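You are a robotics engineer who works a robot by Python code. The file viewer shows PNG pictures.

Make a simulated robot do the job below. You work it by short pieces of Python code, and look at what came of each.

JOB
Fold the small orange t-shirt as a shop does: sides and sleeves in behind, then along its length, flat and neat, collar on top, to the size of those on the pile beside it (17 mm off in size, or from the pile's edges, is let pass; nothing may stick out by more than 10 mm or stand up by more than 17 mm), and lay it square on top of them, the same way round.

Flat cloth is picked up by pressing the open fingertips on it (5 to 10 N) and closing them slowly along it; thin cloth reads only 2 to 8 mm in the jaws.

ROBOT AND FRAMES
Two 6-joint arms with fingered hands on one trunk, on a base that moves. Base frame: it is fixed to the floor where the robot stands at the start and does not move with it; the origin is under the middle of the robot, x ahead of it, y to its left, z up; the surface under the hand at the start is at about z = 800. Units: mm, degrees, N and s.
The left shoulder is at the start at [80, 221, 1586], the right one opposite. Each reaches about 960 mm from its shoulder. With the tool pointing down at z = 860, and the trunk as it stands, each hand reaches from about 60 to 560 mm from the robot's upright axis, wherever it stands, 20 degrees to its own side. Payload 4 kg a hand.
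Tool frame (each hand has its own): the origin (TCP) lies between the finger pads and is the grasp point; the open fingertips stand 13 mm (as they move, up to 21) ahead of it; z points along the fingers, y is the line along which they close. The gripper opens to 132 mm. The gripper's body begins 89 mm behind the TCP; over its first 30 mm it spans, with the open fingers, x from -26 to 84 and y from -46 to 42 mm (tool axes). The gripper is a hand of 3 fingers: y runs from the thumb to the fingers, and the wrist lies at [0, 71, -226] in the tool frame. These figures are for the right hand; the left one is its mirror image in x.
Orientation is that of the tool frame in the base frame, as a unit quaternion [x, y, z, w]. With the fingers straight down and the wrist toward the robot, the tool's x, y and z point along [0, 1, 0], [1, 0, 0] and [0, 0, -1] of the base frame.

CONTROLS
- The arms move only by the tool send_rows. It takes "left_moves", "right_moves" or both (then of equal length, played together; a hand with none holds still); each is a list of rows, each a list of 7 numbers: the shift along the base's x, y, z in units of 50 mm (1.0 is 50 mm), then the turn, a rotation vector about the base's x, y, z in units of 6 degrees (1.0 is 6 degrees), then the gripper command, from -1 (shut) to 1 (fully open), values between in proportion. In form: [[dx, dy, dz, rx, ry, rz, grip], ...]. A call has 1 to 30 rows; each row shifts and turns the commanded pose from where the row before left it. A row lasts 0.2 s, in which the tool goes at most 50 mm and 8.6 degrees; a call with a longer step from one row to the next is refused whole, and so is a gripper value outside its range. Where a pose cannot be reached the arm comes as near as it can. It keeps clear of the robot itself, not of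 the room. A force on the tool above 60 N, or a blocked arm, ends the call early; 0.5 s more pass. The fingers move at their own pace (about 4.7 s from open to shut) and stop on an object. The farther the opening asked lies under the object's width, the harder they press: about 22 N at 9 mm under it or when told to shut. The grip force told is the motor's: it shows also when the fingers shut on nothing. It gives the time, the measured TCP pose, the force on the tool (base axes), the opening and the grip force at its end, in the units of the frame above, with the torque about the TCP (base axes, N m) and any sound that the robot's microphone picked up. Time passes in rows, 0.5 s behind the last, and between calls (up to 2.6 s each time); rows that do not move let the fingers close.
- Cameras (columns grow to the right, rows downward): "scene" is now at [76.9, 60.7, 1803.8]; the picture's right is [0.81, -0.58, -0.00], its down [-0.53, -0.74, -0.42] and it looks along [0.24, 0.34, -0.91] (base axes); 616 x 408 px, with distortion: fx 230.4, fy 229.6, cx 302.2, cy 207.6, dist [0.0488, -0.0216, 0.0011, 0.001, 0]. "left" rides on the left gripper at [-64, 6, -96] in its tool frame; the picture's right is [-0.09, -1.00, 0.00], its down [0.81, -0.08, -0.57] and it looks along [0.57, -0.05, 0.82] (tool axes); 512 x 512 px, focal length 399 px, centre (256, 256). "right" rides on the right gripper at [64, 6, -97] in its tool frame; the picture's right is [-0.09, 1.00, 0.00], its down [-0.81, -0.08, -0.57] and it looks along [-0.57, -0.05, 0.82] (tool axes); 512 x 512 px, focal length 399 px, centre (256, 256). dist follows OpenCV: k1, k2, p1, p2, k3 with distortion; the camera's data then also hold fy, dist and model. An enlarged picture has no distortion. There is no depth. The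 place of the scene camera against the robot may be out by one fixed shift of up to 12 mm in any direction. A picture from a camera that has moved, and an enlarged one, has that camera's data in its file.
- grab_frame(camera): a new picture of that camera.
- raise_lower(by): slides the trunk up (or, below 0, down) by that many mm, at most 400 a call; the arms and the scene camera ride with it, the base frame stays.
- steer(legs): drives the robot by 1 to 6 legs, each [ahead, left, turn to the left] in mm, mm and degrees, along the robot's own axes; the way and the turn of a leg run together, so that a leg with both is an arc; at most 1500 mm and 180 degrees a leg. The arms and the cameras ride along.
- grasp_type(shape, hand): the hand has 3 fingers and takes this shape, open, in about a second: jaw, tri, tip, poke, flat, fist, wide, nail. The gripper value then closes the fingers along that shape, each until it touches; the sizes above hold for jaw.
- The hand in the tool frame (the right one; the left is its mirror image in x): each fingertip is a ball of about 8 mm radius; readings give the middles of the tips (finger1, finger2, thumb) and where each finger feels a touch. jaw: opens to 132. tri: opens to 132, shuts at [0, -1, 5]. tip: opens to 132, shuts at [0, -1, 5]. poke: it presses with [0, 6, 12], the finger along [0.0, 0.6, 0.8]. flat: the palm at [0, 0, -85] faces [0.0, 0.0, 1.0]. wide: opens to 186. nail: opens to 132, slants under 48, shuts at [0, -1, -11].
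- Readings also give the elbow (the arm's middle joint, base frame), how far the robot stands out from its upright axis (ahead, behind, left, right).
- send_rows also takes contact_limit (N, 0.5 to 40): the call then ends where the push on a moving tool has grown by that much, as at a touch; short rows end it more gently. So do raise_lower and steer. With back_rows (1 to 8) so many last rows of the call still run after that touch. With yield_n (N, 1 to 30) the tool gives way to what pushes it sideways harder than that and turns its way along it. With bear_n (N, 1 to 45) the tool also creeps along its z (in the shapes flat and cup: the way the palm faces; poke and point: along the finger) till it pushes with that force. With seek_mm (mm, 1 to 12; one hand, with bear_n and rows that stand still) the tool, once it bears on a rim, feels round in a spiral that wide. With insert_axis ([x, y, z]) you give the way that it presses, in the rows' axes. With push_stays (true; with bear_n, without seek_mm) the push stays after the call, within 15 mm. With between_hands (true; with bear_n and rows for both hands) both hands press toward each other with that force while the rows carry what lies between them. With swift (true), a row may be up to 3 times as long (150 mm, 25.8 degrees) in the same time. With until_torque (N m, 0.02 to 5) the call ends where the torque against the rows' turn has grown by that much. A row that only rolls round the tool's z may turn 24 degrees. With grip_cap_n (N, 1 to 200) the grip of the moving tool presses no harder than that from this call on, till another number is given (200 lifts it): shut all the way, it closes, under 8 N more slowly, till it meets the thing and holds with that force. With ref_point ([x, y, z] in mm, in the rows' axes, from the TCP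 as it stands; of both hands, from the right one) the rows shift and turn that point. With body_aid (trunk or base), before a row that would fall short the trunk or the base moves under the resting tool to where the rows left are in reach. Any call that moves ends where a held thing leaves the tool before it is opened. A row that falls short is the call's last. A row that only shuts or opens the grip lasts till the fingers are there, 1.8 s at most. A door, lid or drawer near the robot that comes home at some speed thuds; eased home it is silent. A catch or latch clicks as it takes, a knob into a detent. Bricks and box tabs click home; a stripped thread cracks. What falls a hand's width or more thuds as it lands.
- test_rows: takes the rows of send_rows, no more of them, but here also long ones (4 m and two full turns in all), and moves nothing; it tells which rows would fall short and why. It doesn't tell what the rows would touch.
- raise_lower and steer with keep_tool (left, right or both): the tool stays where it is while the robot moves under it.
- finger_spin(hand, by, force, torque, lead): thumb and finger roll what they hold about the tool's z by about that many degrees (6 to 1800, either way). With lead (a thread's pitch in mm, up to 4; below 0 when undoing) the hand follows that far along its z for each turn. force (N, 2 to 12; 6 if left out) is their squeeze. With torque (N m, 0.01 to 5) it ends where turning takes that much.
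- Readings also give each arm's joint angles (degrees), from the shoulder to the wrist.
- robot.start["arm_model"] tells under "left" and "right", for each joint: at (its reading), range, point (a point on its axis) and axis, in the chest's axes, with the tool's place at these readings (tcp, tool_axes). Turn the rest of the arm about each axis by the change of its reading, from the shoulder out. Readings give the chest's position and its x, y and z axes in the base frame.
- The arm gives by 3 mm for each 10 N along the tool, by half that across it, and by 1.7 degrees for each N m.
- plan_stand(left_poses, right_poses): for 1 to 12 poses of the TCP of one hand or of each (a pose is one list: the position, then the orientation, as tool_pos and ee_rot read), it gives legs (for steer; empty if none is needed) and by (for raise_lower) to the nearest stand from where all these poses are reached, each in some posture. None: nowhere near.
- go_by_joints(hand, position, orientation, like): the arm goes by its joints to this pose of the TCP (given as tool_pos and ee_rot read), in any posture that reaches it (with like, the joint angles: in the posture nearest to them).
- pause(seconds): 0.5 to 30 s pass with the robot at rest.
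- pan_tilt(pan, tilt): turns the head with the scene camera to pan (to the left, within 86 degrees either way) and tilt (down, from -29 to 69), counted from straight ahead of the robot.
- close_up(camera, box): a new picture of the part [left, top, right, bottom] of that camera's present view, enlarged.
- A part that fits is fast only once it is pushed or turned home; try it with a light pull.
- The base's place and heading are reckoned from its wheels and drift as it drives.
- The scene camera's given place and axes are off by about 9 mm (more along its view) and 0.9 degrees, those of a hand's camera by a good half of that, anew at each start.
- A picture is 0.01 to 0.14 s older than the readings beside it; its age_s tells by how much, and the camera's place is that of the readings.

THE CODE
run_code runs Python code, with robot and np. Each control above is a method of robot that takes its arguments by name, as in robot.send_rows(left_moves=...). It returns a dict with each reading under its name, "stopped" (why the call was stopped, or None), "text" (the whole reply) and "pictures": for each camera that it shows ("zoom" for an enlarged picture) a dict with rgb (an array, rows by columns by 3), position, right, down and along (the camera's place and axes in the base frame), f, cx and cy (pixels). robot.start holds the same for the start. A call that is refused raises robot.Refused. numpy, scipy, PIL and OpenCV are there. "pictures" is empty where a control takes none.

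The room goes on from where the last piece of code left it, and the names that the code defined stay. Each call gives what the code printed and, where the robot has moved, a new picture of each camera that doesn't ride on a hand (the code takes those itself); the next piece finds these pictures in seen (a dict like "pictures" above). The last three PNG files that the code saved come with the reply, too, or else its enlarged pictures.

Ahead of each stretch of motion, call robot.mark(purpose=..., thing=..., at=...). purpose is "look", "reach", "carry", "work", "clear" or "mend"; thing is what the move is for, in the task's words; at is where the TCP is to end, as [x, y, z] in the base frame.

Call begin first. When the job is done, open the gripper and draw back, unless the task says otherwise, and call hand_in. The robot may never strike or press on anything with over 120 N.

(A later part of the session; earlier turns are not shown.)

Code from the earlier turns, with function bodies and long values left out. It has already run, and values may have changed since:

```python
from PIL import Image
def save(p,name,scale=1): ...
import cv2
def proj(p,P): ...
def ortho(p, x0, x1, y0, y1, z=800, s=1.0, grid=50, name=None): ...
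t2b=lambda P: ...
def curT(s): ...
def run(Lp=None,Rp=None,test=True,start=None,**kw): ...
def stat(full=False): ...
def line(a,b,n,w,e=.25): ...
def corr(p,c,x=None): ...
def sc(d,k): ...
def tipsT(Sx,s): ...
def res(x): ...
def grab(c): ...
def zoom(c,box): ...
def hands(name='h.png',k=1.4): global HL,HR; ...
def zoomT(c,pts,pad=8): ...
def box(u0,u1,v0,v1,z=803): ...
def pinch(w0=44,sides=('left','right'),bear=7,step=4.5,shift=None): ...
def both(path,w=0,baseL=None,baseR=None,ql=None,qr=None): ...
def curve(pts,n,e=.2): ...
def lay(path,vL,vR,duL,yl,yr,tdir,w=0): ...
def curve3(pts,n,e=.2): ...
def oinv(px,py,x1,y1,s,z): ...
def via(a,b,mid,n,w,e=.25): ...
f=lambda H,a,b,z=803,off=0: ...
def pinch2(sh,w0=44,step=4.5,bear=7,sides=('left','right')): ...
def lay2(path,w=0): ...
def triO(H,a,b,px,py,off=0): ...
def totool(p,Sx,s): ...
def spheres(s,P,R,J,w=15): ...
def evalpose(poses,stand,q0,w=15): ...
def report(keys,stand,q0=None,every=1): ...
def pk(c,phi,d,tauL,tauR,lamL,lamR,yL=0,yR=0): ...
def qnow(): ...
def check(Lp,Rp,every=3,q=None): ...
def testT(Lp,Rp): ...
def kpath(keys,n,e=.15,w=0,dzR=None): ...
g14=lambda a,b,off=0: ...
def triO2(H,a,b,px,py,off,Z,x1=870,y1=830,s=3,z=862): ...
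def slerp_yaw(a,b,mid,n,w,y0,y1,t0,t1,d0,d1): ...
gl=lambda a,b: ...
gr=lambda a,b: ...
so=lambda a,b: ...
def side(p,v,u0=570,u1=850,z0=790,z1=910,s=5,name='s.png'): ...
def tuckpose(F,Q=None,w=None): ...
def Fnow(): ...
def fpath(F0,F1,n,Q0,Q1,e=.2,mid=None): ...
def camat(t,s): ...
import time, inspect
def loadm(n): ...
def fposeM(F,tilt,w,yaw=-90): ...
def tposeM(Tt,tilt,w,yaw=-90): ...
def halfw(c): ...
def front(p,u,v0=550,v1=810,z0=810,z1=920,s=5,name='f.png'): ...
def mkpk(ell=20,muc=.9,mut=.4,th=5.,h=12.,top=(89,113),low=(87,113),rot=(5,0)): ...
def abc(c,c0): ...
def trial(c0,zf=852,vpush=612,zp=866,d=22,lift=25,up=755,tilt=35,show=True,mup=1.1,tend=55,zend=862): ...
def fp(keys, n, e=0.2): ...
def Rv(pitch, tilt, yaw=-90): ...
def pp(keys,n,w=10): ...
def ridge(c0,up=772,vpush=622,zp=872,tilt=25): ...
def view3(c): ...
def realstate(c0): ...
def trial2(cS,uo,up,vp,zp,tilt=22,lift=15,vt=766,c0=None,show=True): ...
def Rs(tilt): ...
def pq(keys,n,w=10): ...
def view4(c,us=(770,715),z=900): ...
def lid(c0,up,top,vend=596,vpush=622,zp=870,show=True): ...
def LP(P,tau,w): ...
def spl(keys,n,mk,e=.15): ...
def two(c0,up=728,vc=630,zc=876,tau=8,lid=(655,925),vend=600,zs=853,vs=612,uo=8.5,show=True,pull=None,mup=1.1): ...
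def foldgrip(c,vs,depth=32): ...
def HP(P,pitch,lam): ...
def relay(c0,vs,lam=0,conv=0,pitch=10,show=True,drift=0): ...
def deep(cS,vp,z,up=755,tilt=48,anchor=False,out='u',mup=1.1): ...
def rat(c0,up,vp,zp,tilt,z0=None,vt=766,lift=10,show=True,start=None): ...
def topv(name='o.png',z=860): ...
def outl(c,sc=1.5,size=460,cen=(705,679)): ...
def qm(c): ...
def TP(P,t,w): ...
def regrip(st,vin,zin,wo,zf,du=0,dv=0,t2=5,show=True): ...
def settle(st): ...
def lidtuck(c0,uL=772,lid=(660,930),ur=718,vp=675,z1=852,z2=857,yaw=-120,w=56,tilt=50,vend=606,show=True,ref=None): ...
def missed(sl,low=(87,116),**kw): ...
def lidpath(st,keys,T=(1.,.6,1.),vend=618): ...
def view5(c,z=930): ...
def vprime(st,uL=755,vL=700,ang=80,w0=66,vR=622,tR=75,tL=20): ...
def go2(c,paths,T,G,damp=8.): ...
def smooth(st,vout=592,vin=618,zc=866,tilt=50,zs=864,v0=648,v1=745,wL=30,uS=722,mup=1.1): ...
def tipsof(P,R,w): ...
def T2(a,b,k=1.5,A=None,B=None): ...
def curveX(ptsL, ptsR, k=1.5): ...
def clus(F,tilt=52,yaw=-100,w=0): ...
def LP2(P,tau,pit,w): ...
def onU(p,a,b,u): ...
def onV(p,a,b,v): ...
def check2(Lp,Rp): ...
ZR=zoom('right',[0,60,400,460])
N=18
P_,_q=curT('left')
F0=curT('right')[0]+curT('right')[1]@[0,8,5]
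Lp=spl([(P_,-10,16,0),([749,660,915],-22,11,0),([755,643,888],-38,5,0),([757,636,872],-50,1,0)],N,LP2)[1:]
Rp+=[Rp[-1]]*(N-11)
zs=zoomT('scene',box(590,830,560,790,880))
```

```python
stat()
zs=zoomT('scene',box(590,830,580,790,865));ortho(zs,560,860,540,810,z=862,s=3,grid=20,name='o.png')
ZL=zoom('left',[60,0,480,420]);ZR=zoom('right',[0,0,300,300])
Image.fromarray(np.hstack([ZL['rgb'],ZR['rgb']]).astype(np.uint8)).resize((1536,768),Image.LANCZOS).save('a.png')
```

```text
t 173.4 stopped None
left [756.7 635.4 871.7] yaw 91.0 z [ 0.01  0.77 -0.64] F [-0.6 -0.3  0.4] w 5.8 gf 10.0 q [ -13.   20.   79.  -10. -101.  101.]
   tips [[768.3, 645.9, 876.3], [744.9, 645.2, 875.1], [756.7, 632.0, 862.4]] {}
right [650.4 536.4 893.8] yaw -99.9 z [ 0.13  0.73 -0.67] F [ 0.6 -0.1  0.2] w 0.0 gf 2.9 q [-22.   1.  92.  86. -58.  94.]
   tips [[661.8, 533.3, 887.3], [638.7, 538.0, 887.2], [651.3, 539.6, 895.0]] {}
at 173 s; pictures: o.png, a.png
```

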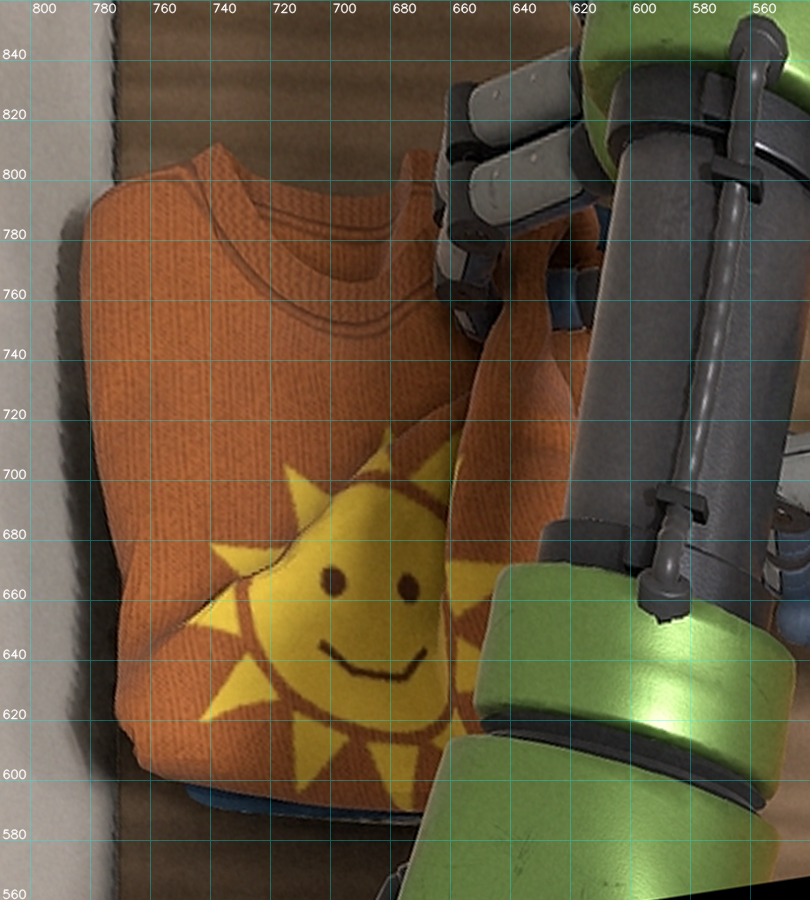

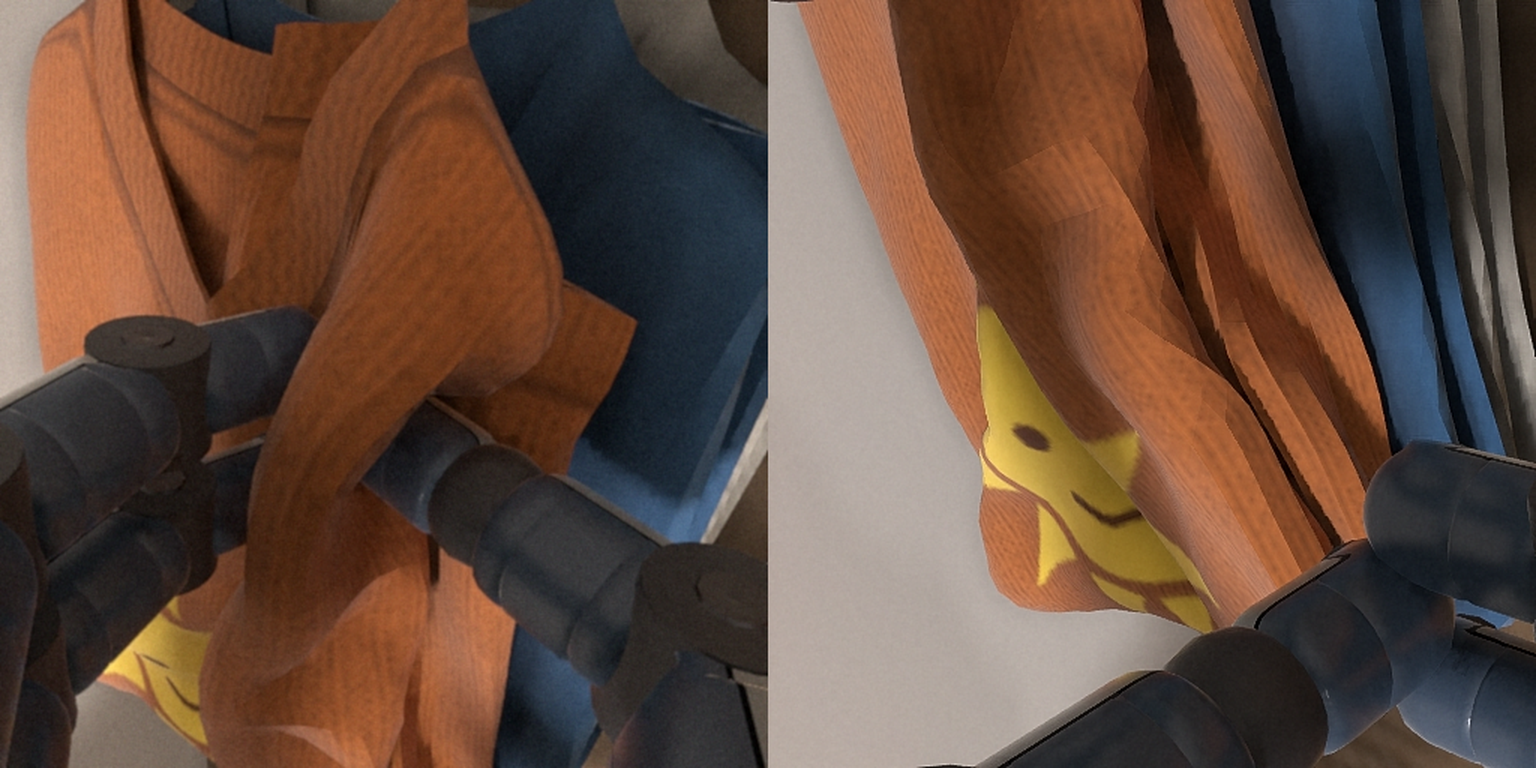

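```python
P_,_q=curT('left')
Lp=spl([(P_,-50,1,0),([758,619,871],-56,0,0)],6,LP2)[1:]
check2(Lp,[(*curT('right'),0)]*len(Lp))
robot.mark(purpose='mend',thing='small orange t-shirt',at=list(map(float,t2b(Lp[-1][0]))))
run(Lp,None);stat();hands()
zs=zoomT('scene',box(590,830,580,790,865));ortho(zs,560,860,540,810,z=862,s=3,grid=20,name='o.png');
```

```text
gap, wall, table [  8. 126.  48.] [ -16.   23.   72.  -15. -100.  104.] [-22.   1.  91.  87. -58.  93.]
t 175.0 stopped None
left [757.7 619.5 870.7] yaw 89.4 z [ 0.    0.83 -0.56] F [-0.4  0.1 -0.6] w 5.8 gf 10.0 q [ -16.   22.   74.  -16. -100.  104.]
   tips [[769.4, 629.5, 876.1], [746.0, 628.9, 875.3], [757.5, 617.0, 861.1]] {}
right [650.4 536.3 893.8] yaw -99.9 z [ 0.13  0.73 -0.67] F [ 0.5 -0.2  0. ] w 0.0 gf 2.8 q [-22.   1.  92.  86. -58.  94.]
   tips [[661.7, 533.2, 887.3], [638.7, 537.9, 887.2], [651.2, 539.5, 895.0]] {}
at 175 s; pictures: scene, h.png, o.png
```

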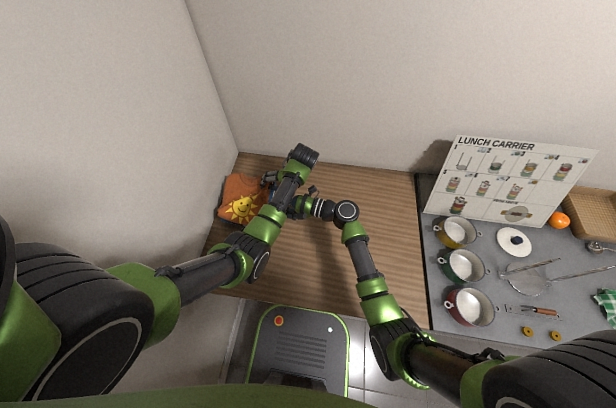

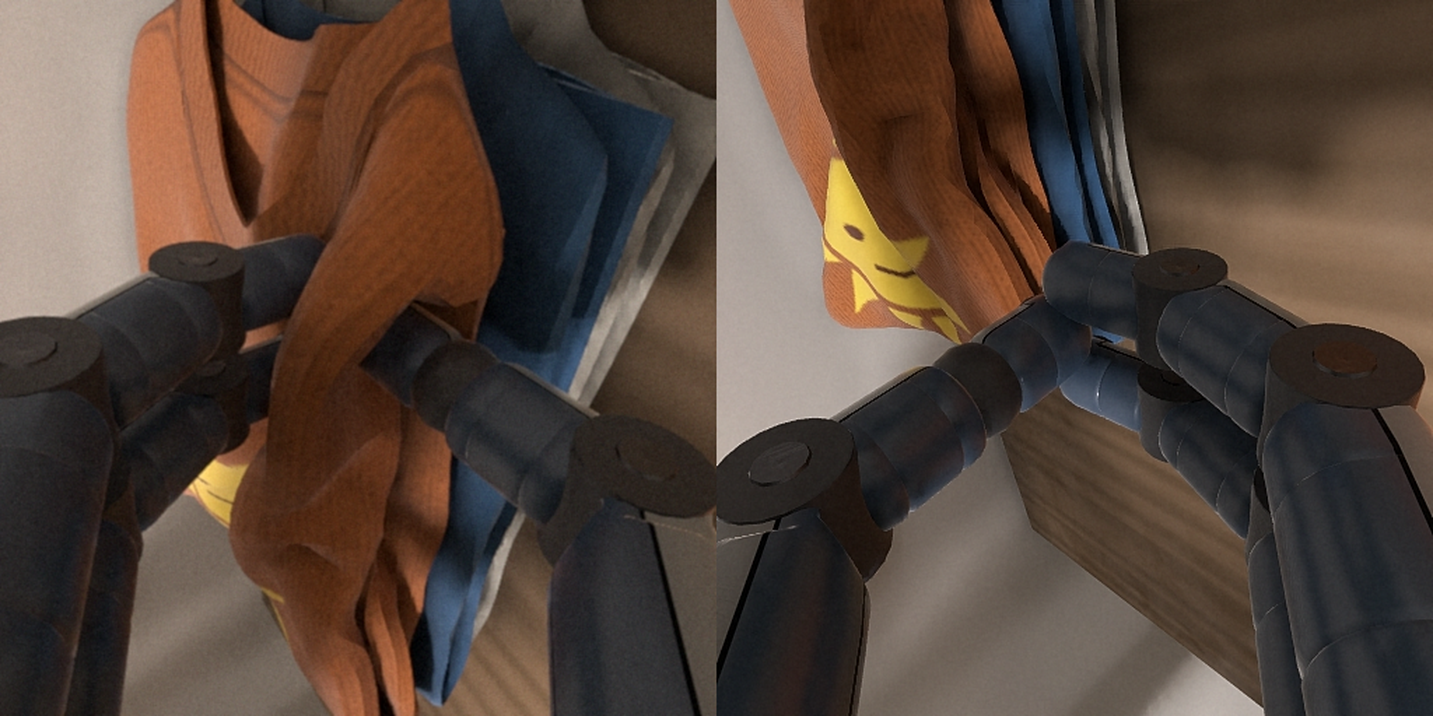

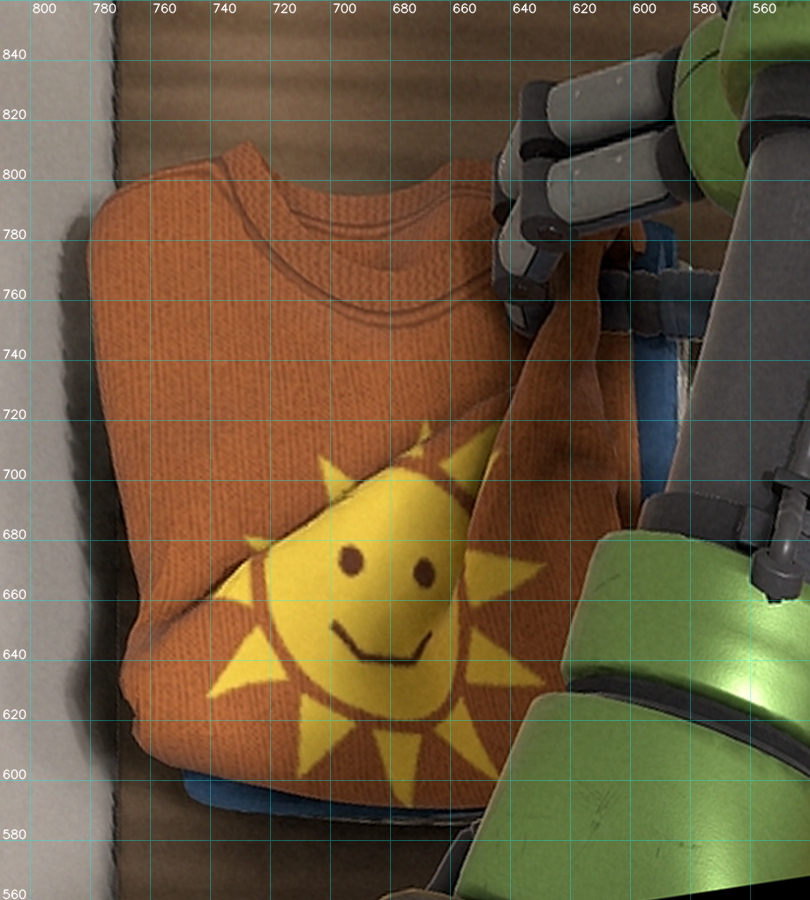

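```python
def LT(Tt,tau,pit,w):
    R=LP2([0,0,0],tau,pit,w)[1];return (np.array(Tt,float)-R@[0,-max(w,8)/2-8,4],R,w)
Lp=[LT([758,v,z],t,0,w) for v,z,t,w in((616,861.5,-56,13),(613,862,-56,18.5),(607,862,-55,24),(598,862.5,-53,29.5),(588,864,-50,35),(579,868,-46,40.5))]
n=16;L2=spl([(Lp[-1][0],-46,0,0),([755,602,925],-32,6,0),([745,640,985],-18,14,0),([735,672,1022],-10,20,0)],n,LP2,e=.2)[1:]
Lp+=[(P,R,min(132,46+5.5*i)) for i,(P,R,_) in enumerate(L2)]
F0=curT('right')[0]+curT('right')[1]@[0,8,5]
Rp=spl([(F0,48),([632,515,884],46)],5,lambda F,t:clus(F,t))[1:];Rp+=[Rp[-1]]*(len(Lp)-5)
check2(Lp,Rp)
robot.mark(purpose='clear',thing='small orange t-shirt',at=list(map(float,t2b(Lp[-1][0]))))
run(Lp,Rp,grip_cap_n=200);stat();hands();topv(z=862)
zs=zoomT('scene',box(590,830,560,790,865));save(zs,'b.png',1.8)
```

```text
gap, wall, table [13. 37. 51.] [  12.   15.  117.   37. -114.   94.] [-21.  -2.  96.  83. -59.  97.]
t 180.2 stopped None
left [ 735.6  673.  1022. ] yaw 93.7 z [ 0.34  0.17 -0.93] F [-1.2 -0.8 -0.6] w 128.9 gf 0.0 q [  12.   15.  118.   37. -114.   95.]
   tips [[743.8, 745.0, 1032.6], [721.1, 744.7, 1024.4], [740.5, 601.0, 1006.1]] {}
right [632.1 517.3 893.8] yaw -99.7 z [ 0.12  0.71 -0.69] F [ 1.2  0.1 -0.9] w 0.0 gf 3.0 q [-21.  -2.  96.  83. -60.  97.]
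   tips [[643.4, 514.1, 887.3], [620.7, 520.5, 887.6], [632.5, 520.8, 895.6]] {}
at 180 s; pictures: scene, h.png, o.png, b.png
```

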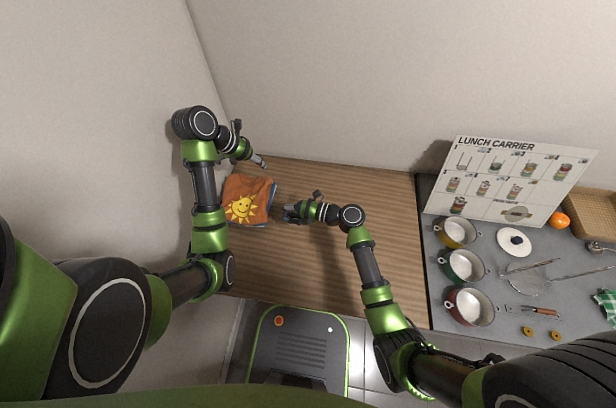

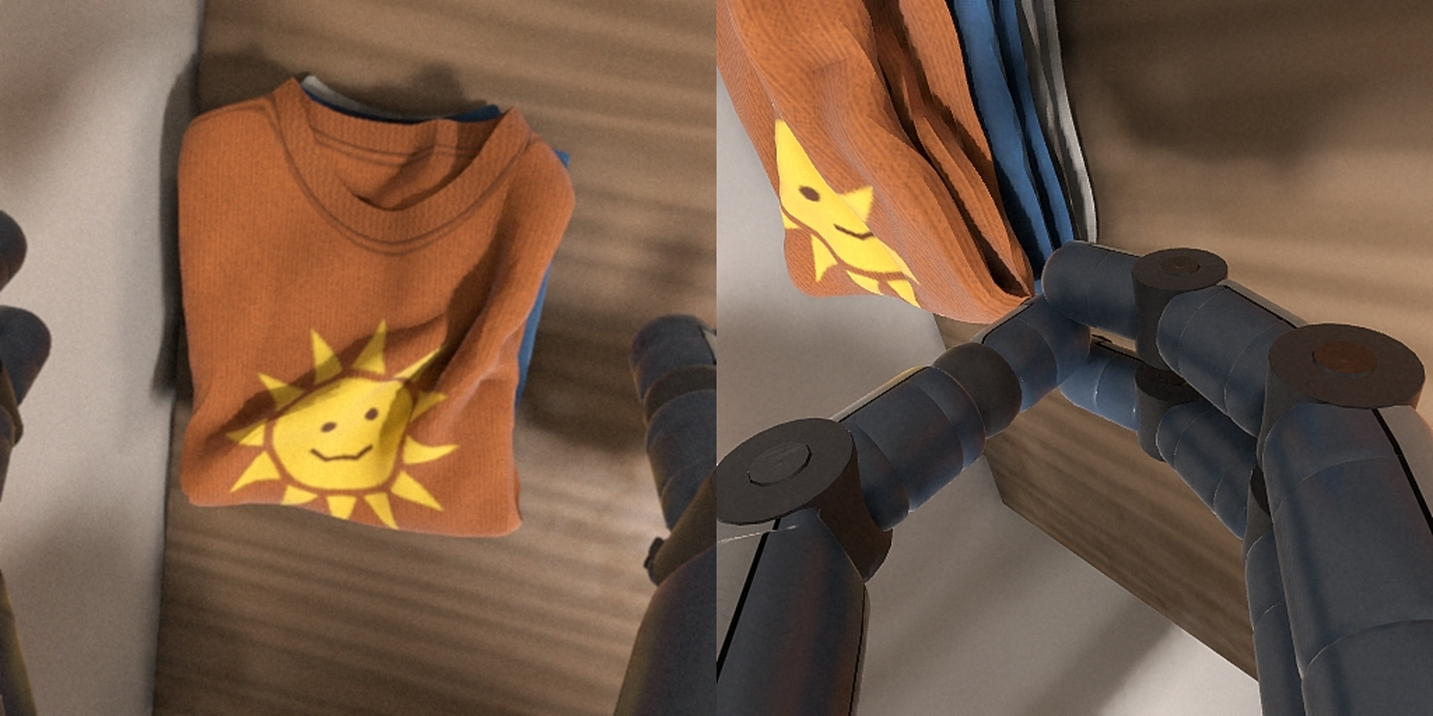

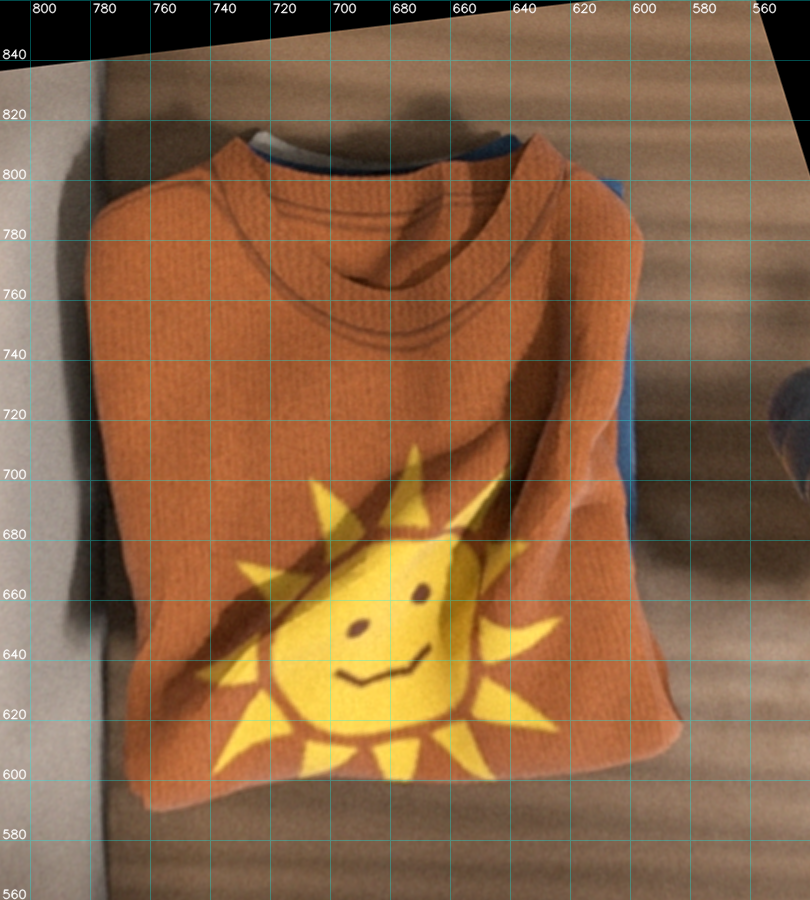

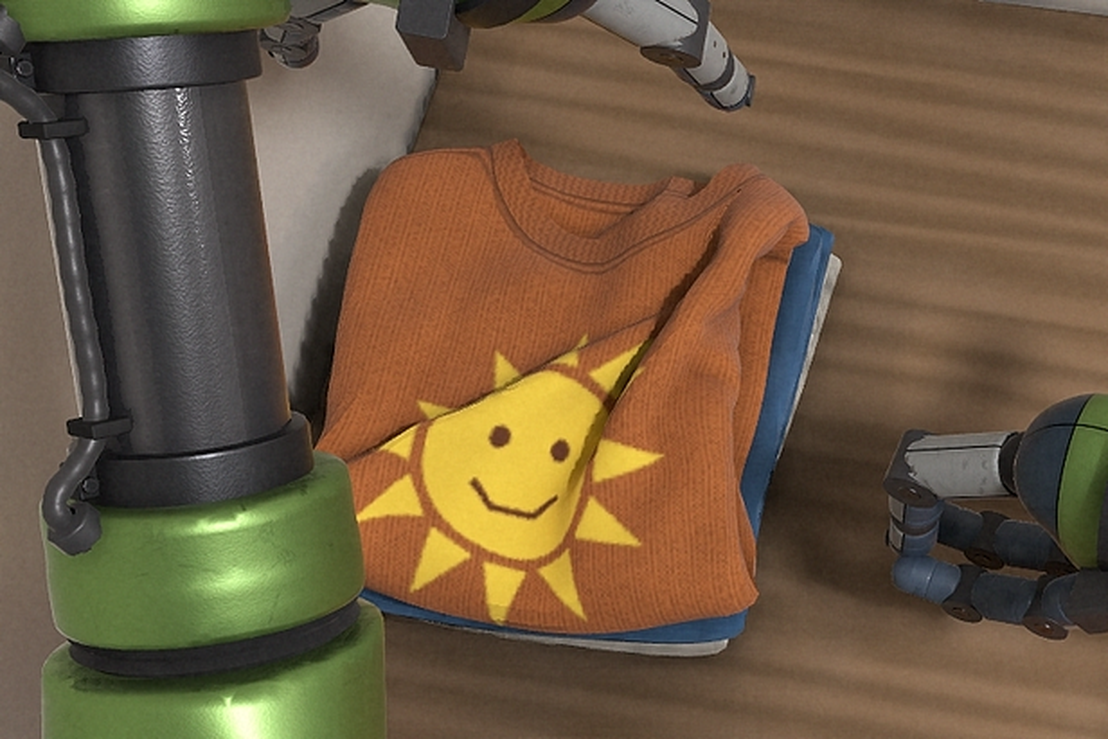

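```python
from scipy import ndimage as ndi
def hmap2(views,u0=580,u1=835,v0=570,v1=800,zs_=np.arange(836,912,1.5),s=1.5,win=9,name='hm.png'):
    cost=[]
    for z in zs_:
        ims=[]
        for p in views:
            im=ortho(p,u0,u1,v0,v1,z=z,s=s,grid=0).astype(np.float32)+4
            g=np.stack([np.log(im[...,0]),1.5*(np.log(im[...,1])-np.log(im[...,0]))],-1)
            g=cv2.GaussianBlur(g,(0,0),.7*s)-cv2.GaussianBlur(g,(0,0),4*s);ims.append(g)
        B=lambda a:cv2.GaussianBlur(a.sum(-1),(0,0),win*s/2);c=0
        for b in ims[1:]:
            a=ims[0];c=c+B(a*b)/np.sqrt((B(a*a)+2e-5)*(B(b*b)+2e-5))
        cost.append(1-c/(len(ims)-1))
    C=np.array(cost)[:,::3,::3].transpose(1,2,0);S_=np.zeros_like(C);k=np.arange(len(zs_));Pn=np.minimum(.05*np.abs(k[:,None]-k[None])**1.3,1.2)
    for ax in(0,1):
        for fl in(1,-1):
            A=np.moveaxis(C,ax,0)[::fl];o=np.zeros_like(A);o[0]=A[0]
            for i in range(1,len(A)): m=(o[i-1][:,None,:]+Pn[None]).min(-1);o[i]=A[i]+m-m.min(-1,keepdims=True)
            S_+=np.moveaxis(o[::fl],0,ax)
    H=zs_[S_.argmin(-1)];U=u1-(np.arange(H.shape[0])*3+.5)/s;V=v1-(np.arange(H.shape[1])*3+.5)/s
    P=np.stack(np.broadcast_arrays(U[:,None],V[None,:],H),-1);uv=proj(views[0],P).astype(np.float32);col=cv2.remap(np.asarray(views[0]['rgb']).astype(np.uint8),uv[...,0],uv[...,1],cv2.INTER_LINEAR).astype(float)
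    m=(col[...,0]>1.9*col[...,2])&((col[...,0]>1.55*col[...,1])|(col[...,1]>120));m=ndi.binary_opening(ndi.binary_fill_holes(m),iterations=2)
    if name:
        z=7;a=cv2.applyColorMap(np.clip((H-845)/55*255,0,255).astype(np.uint8),cv2.COLORMAP_TURBO)[...,::-1].copy();a[~m]=60
        a=cv2.resize(a,None,fx=z,fy=z,interpolation=cv2.INTER_NEAREST);b=cv2.resize(col.astype(np.uint8),None,fx=z,fy=z,interpolation=cv2.INTER_CUBIC)
        for i in range(5,len(U),8):
            cv2.putText(a,str(int(round(U[i]))),(0,i*z+4),0,.4,(255,255,255),1);cv2.putText(b,str(int(round(U[i]))),(0,i*z+4),0,.4,(255,255,255),1)
            for j in range(5,len(V),7):
                if m[i,j]: cv2.putText(a,str(int(H[i,j]-800)),(j*z-8,i*z+4),0,.42,(0,0,0),1,cv2.LINE_AA)
        for j in range(5,len(V),7): cv2.putText(a,str(int(round(V[j]))),(j*z-12,12),0,.4,(255,255,255),1);cv2.putText(b,str(int(round(V[j]))),(j*z-12,12),0,.4,(255,255,255),1)
        Image.fromarray(np.hstack([a,b])).save(name)
    mi=ndi.binary_erosion(m,iterations=2);print('median',np.median(H[mi]),'p90/p99',np.percentile(H[mi],[90,99]),'u',U[m.any(1)][[-1,0]].round(),'v',V[m.any(0)][[-1,0]].round())
    return U,V,H,m
ZL=zoomT('left',box(590,825,580,790,865));t0=time.time();HM=hmap2([ZL,zs]);print(time.time()-t0)
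```

```text
median 872.0 p90/p99 [885.5 908. ] u [585. 815.] v [584. 782.]
2.4266204833984375
at 180 s; pictures: hm.png
```

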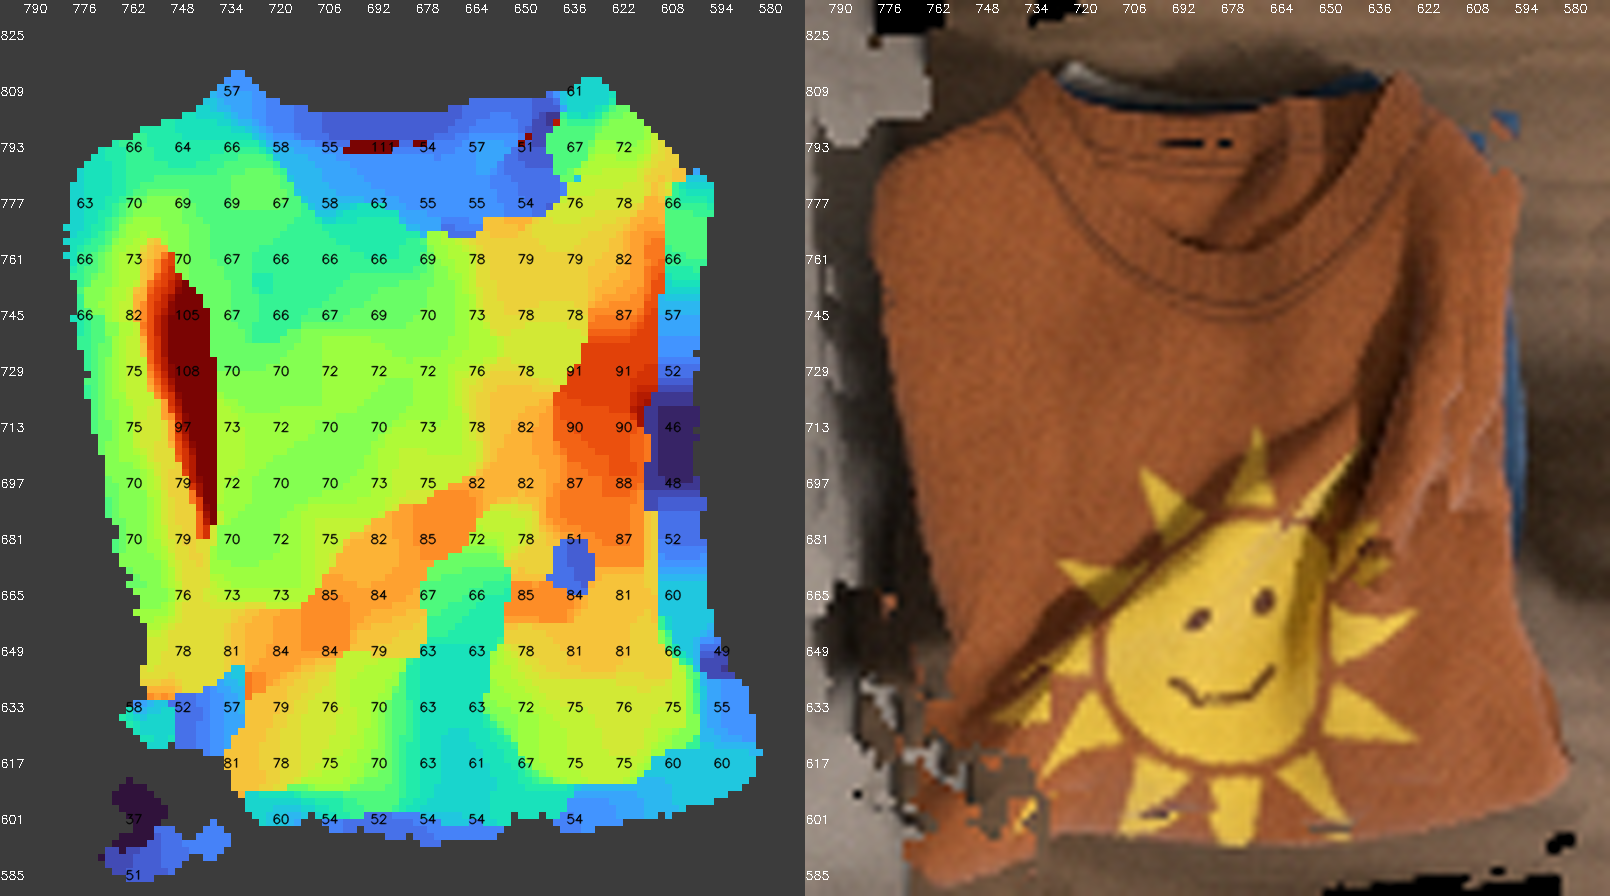

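```python
def Fc(): return curT('right')[0]+curT('right')[1]@[0,8,5]
C3=lambda F,t,y:clus(F,t,y)
Rp=spl([(Fc(),46,-100),([680,595,908],51,-95),([712,650,904],54,-92)],9,C3)[1:]
check2([(*curT('left'),132)]*len(Rp),Rp)
robot.mark(purpose='work',thing='small orange t-shirt',at=list(map(float,t2b(clus([712,636,864],54,-92)[0]))))
run(None,Rp,grip_cap_n=10)
Rp=[clus([712,v,z],54,-92) for v,z in((648,899),(646,894),(644,889),(642,884),(640,879),(638.5,874),(637,870),(636.5,866),(636,863),(636,860),(636,857))]
r=run(None,Rp,contact_limit=8);stat();hands();topv(z=865)
```

```text
gap, wall, table [ 6. 34. 77.] [  12.   15.  117.   37. -114.   94.] [-29.  23.  62.  98. -60.  81.]
t 185.2 stopped None
left [ 735.2  673.1 1021.9] yaw 93.7 z [ 0.34  0.17 -0.93] F [-0.8 -0.6 -0.5] w 128.9 gf 0.1 q [  12.   15.  118.   37. -114.   95.]
   tips [[743.4, 745.1, 1032.5], [720.7, 744.8, 1024.3], [740.1, 601.0, 1006.0]] {}
right [712.5 636.7 869.9] yaw -92.0 z [ 0.03  0.81 -0.59] F [-0.1 -1.   5. ] w 0.0 gf 10.1 q [-28.  23.  54. 102. -62.  73.]
   tips [[724.5, 638.0, 864.6], [701.3, 638.5, 864.9], [712.7, 639.8, 870.6]] {}
at 185 s; pictures: scene, h.png, o.png
```

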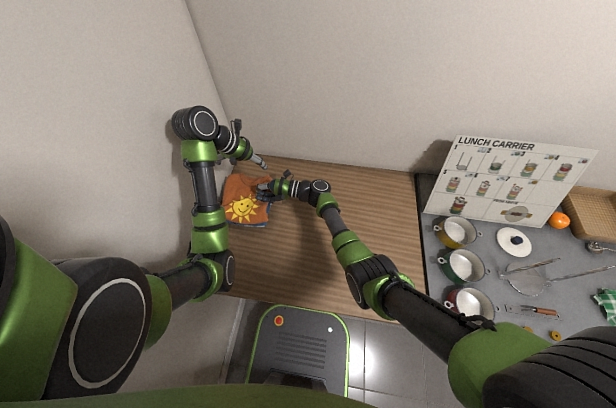

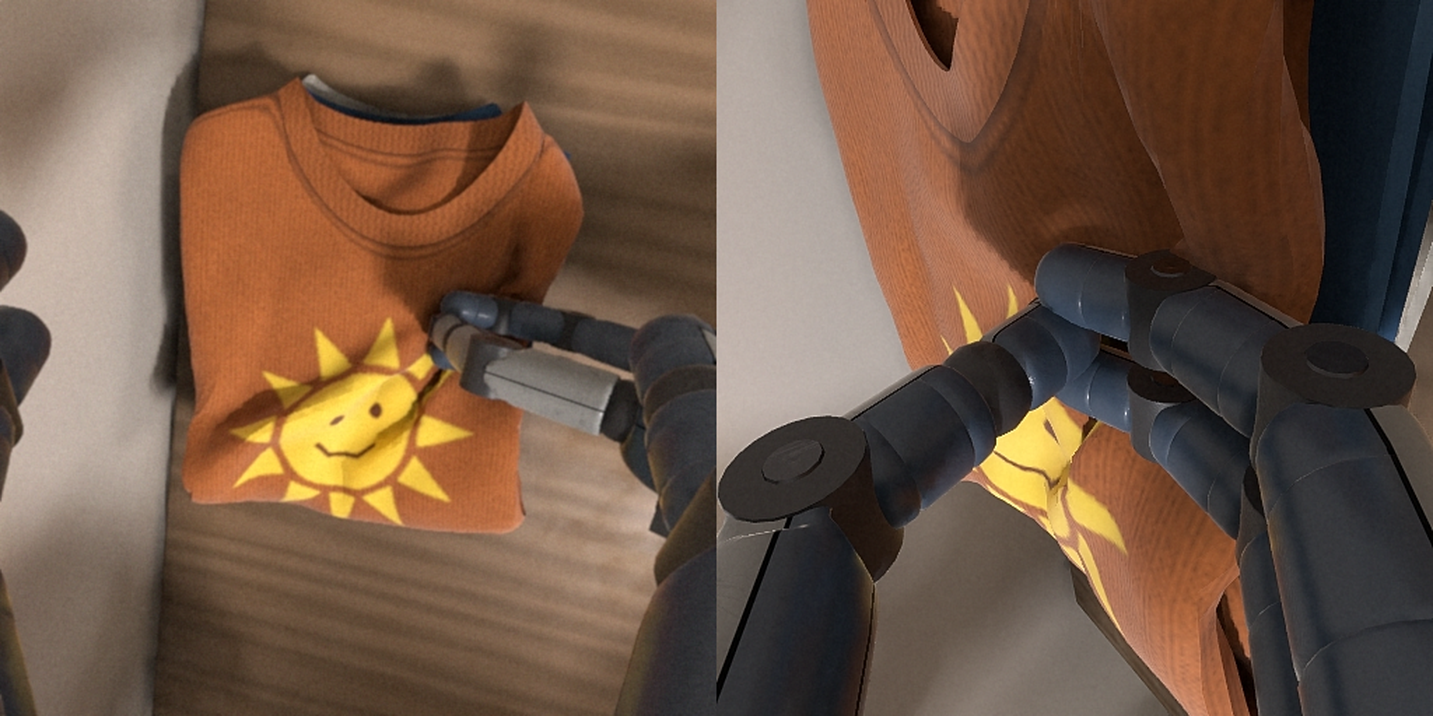

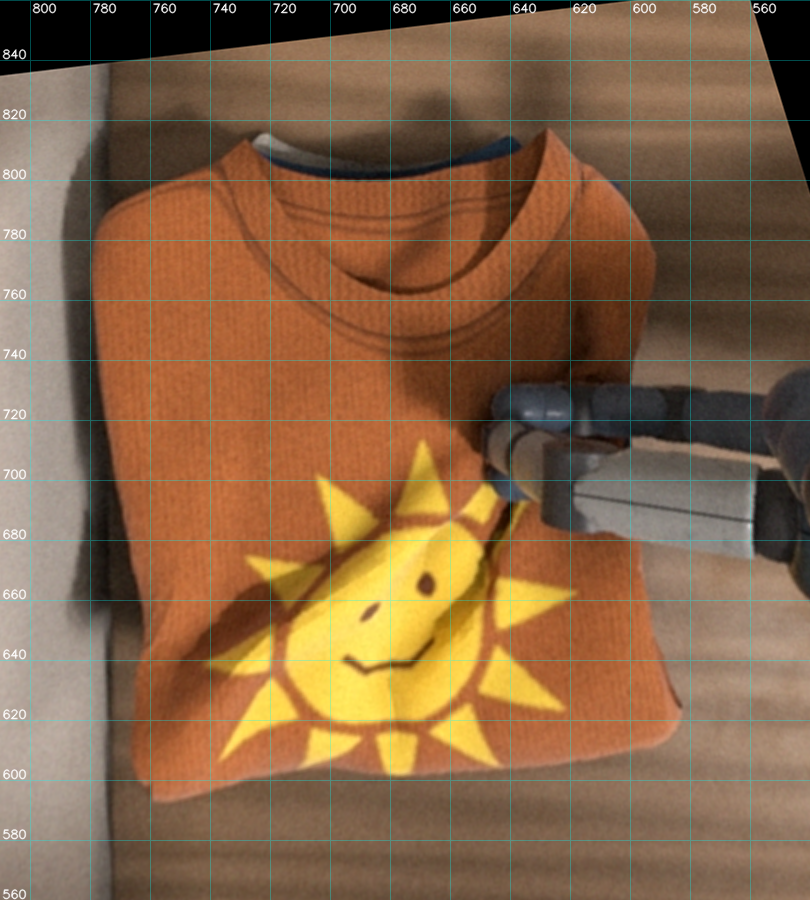

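```python
F0=Fc();print(F0)
Rp=spl([(F0,54,-92),([708,634,885],54,-92),([672,630,905],54,-100),([640,640,905],54,-110)],9,C3)[1:]
check2([(*curT('left'),132)]*len(Rp),Rp)
robot.mark(purpose='work',thing='small orange t-shirt',at=list(map(float,t2b(Rp[-1][0]))))
run(None,Rp);stat();hands()
def hm(name='hm.png'):
    global ZL,zs
    ZL=zoomT('left',box(585,830,575,795,865));zs=zoomT('scene',box(585,830,570,795,865));return hmap2([ZL,zs],zs_=np.arange(838,899,1.5),name=name)
HM=hm()
```

```text
[712.47366604 635.99394644 860.49030782]
gap, wall, table [27. 34. 52.] [  12.   15.  117.   37. -114.   94.] [-39.   3.  88.  95. -31.  86.]
t 188.0 stopped None
left [ 735.8  673.1 1021.7] yaw 93.7 z [ 0.34  0.17 -0.93] F [-0.8 -0.3 -0.4] w 128.9 gf 0.0 q [  12.   15.  118.   37. -114.   95.]
   tips [[744.0, 745.1, 1032.3], [721.3, 744.9, 1024.2], [740.6, 601.1, 1005.8]] {}
right [639.8 640.2 911. ] yaw -110.0 z [ 0.28  0.76 -0.59] F [ 0.7 -0.7  0.2] w 0.0 gf 3.0 q [-39.   2.  89.  97. -31.  85.]
   tips [[651.3, 637.3, 904.4], [629.5, 646.4, 905.6], [641.4, 642.8, 912.6]] {}
median 871.0 p90/p99 [881.5 898. ] u [585. 815.] v [590. 780.]
at 188 s; pictures: scene, h.png, hm.png
```

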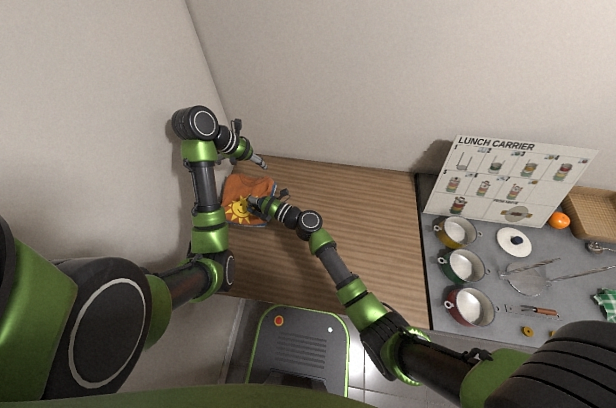

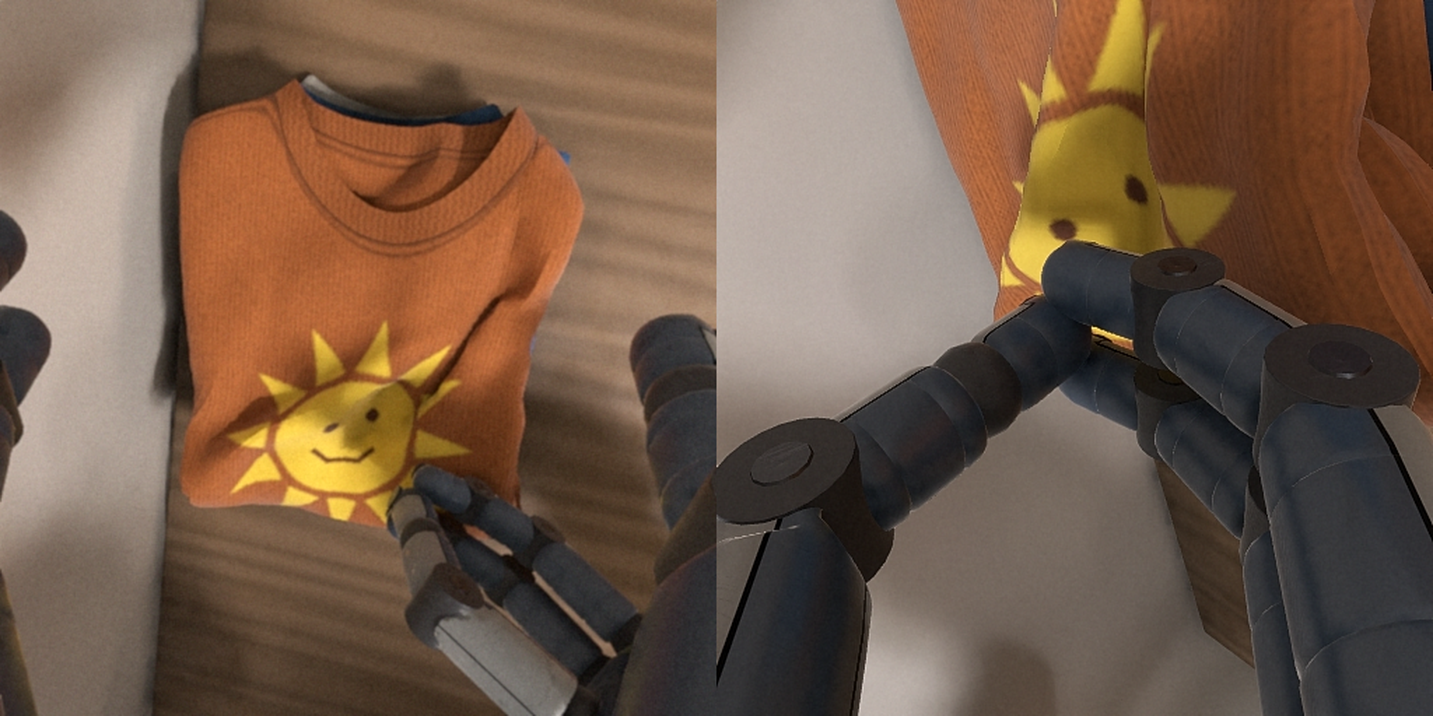

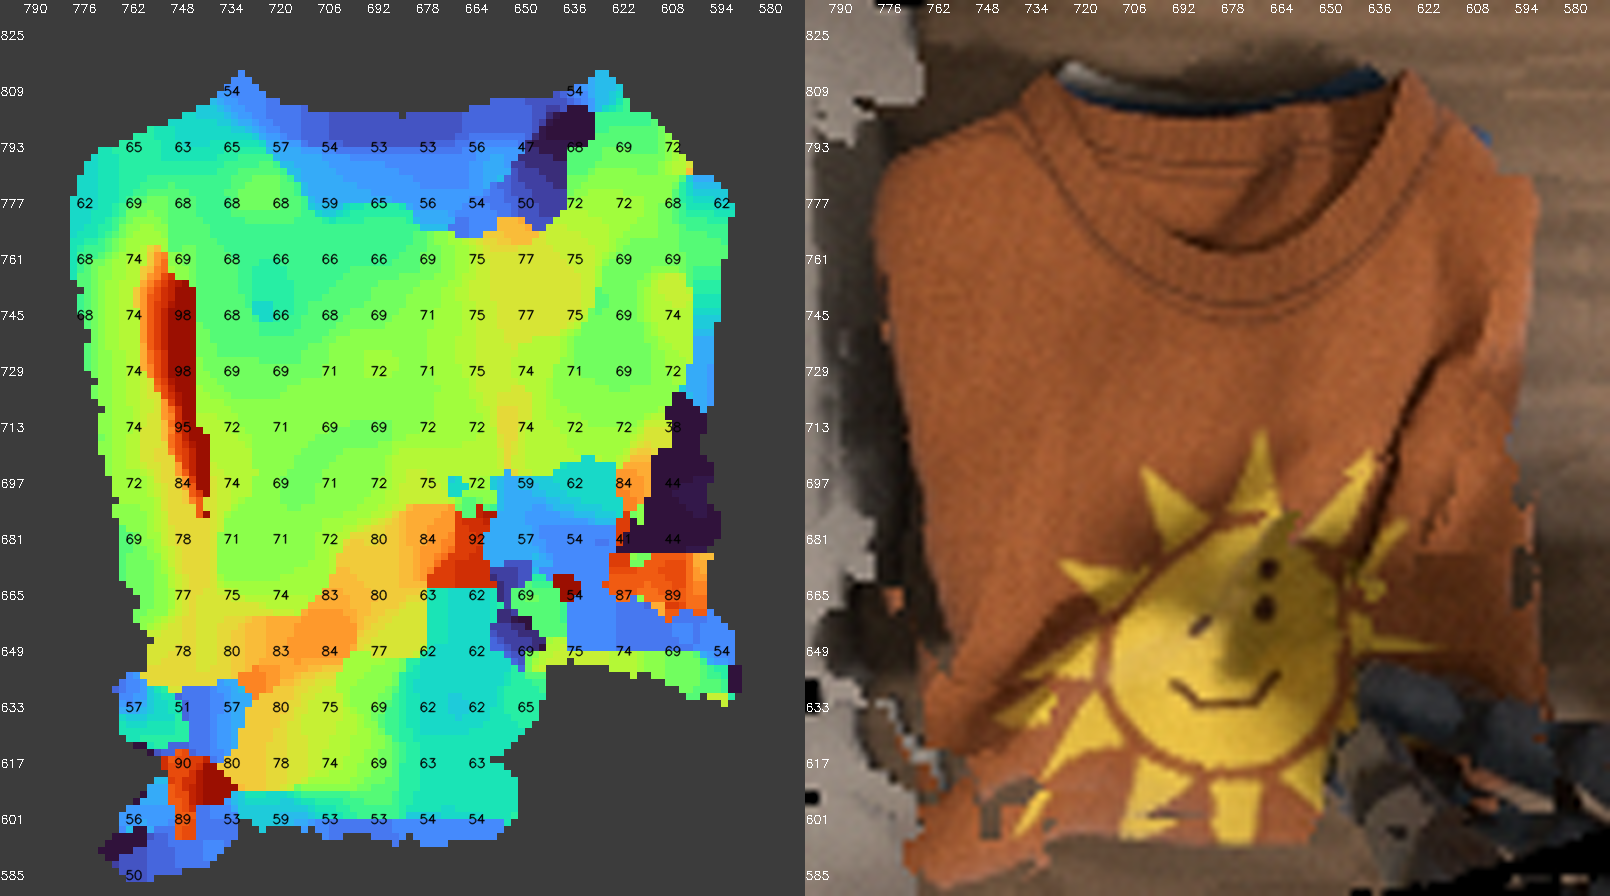

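```python
import inspect
stat()
```

```text
t 188.0 stopped None
left [ 735.8  673.1 1021.7] yaw 93.7 z [ 0.34  0.17 -0.93] F [-0.8 -0.3 -0.4] w 128.9 gf 0.0 q [  12.   15.  118.   37. -114.   95.]
   tips [[744.0, 745.1, 1032.3], [721.3, 744.9, 1024.2], [740.6, 601.1, 1005.8]] {}
right [639.8 640.2 911. ] yaw -110.0 z [ 0.28  0.76 -0.59] F [ 0.7 -0.7  0.2] w 0.0 gf 3.0 q [-39.   2.  89.  97. -31.  85.]
   tips [[651.3, 637.3, 904.4], [629.5, 646.4, 905.6], [641.4, 642.8, 912.6]] {}
at 188 s; pictures: none, as the robot has not moved
```

```python
hands('h.png'); topv('o.png',z=868); R_=hm('hm.png')
```

```text
median 871.0 p90/p99 [881.5 898. ] u [585. 815.] v [588. 780.]
at 188 s; pictures: h.png, o.png, hm.png
```

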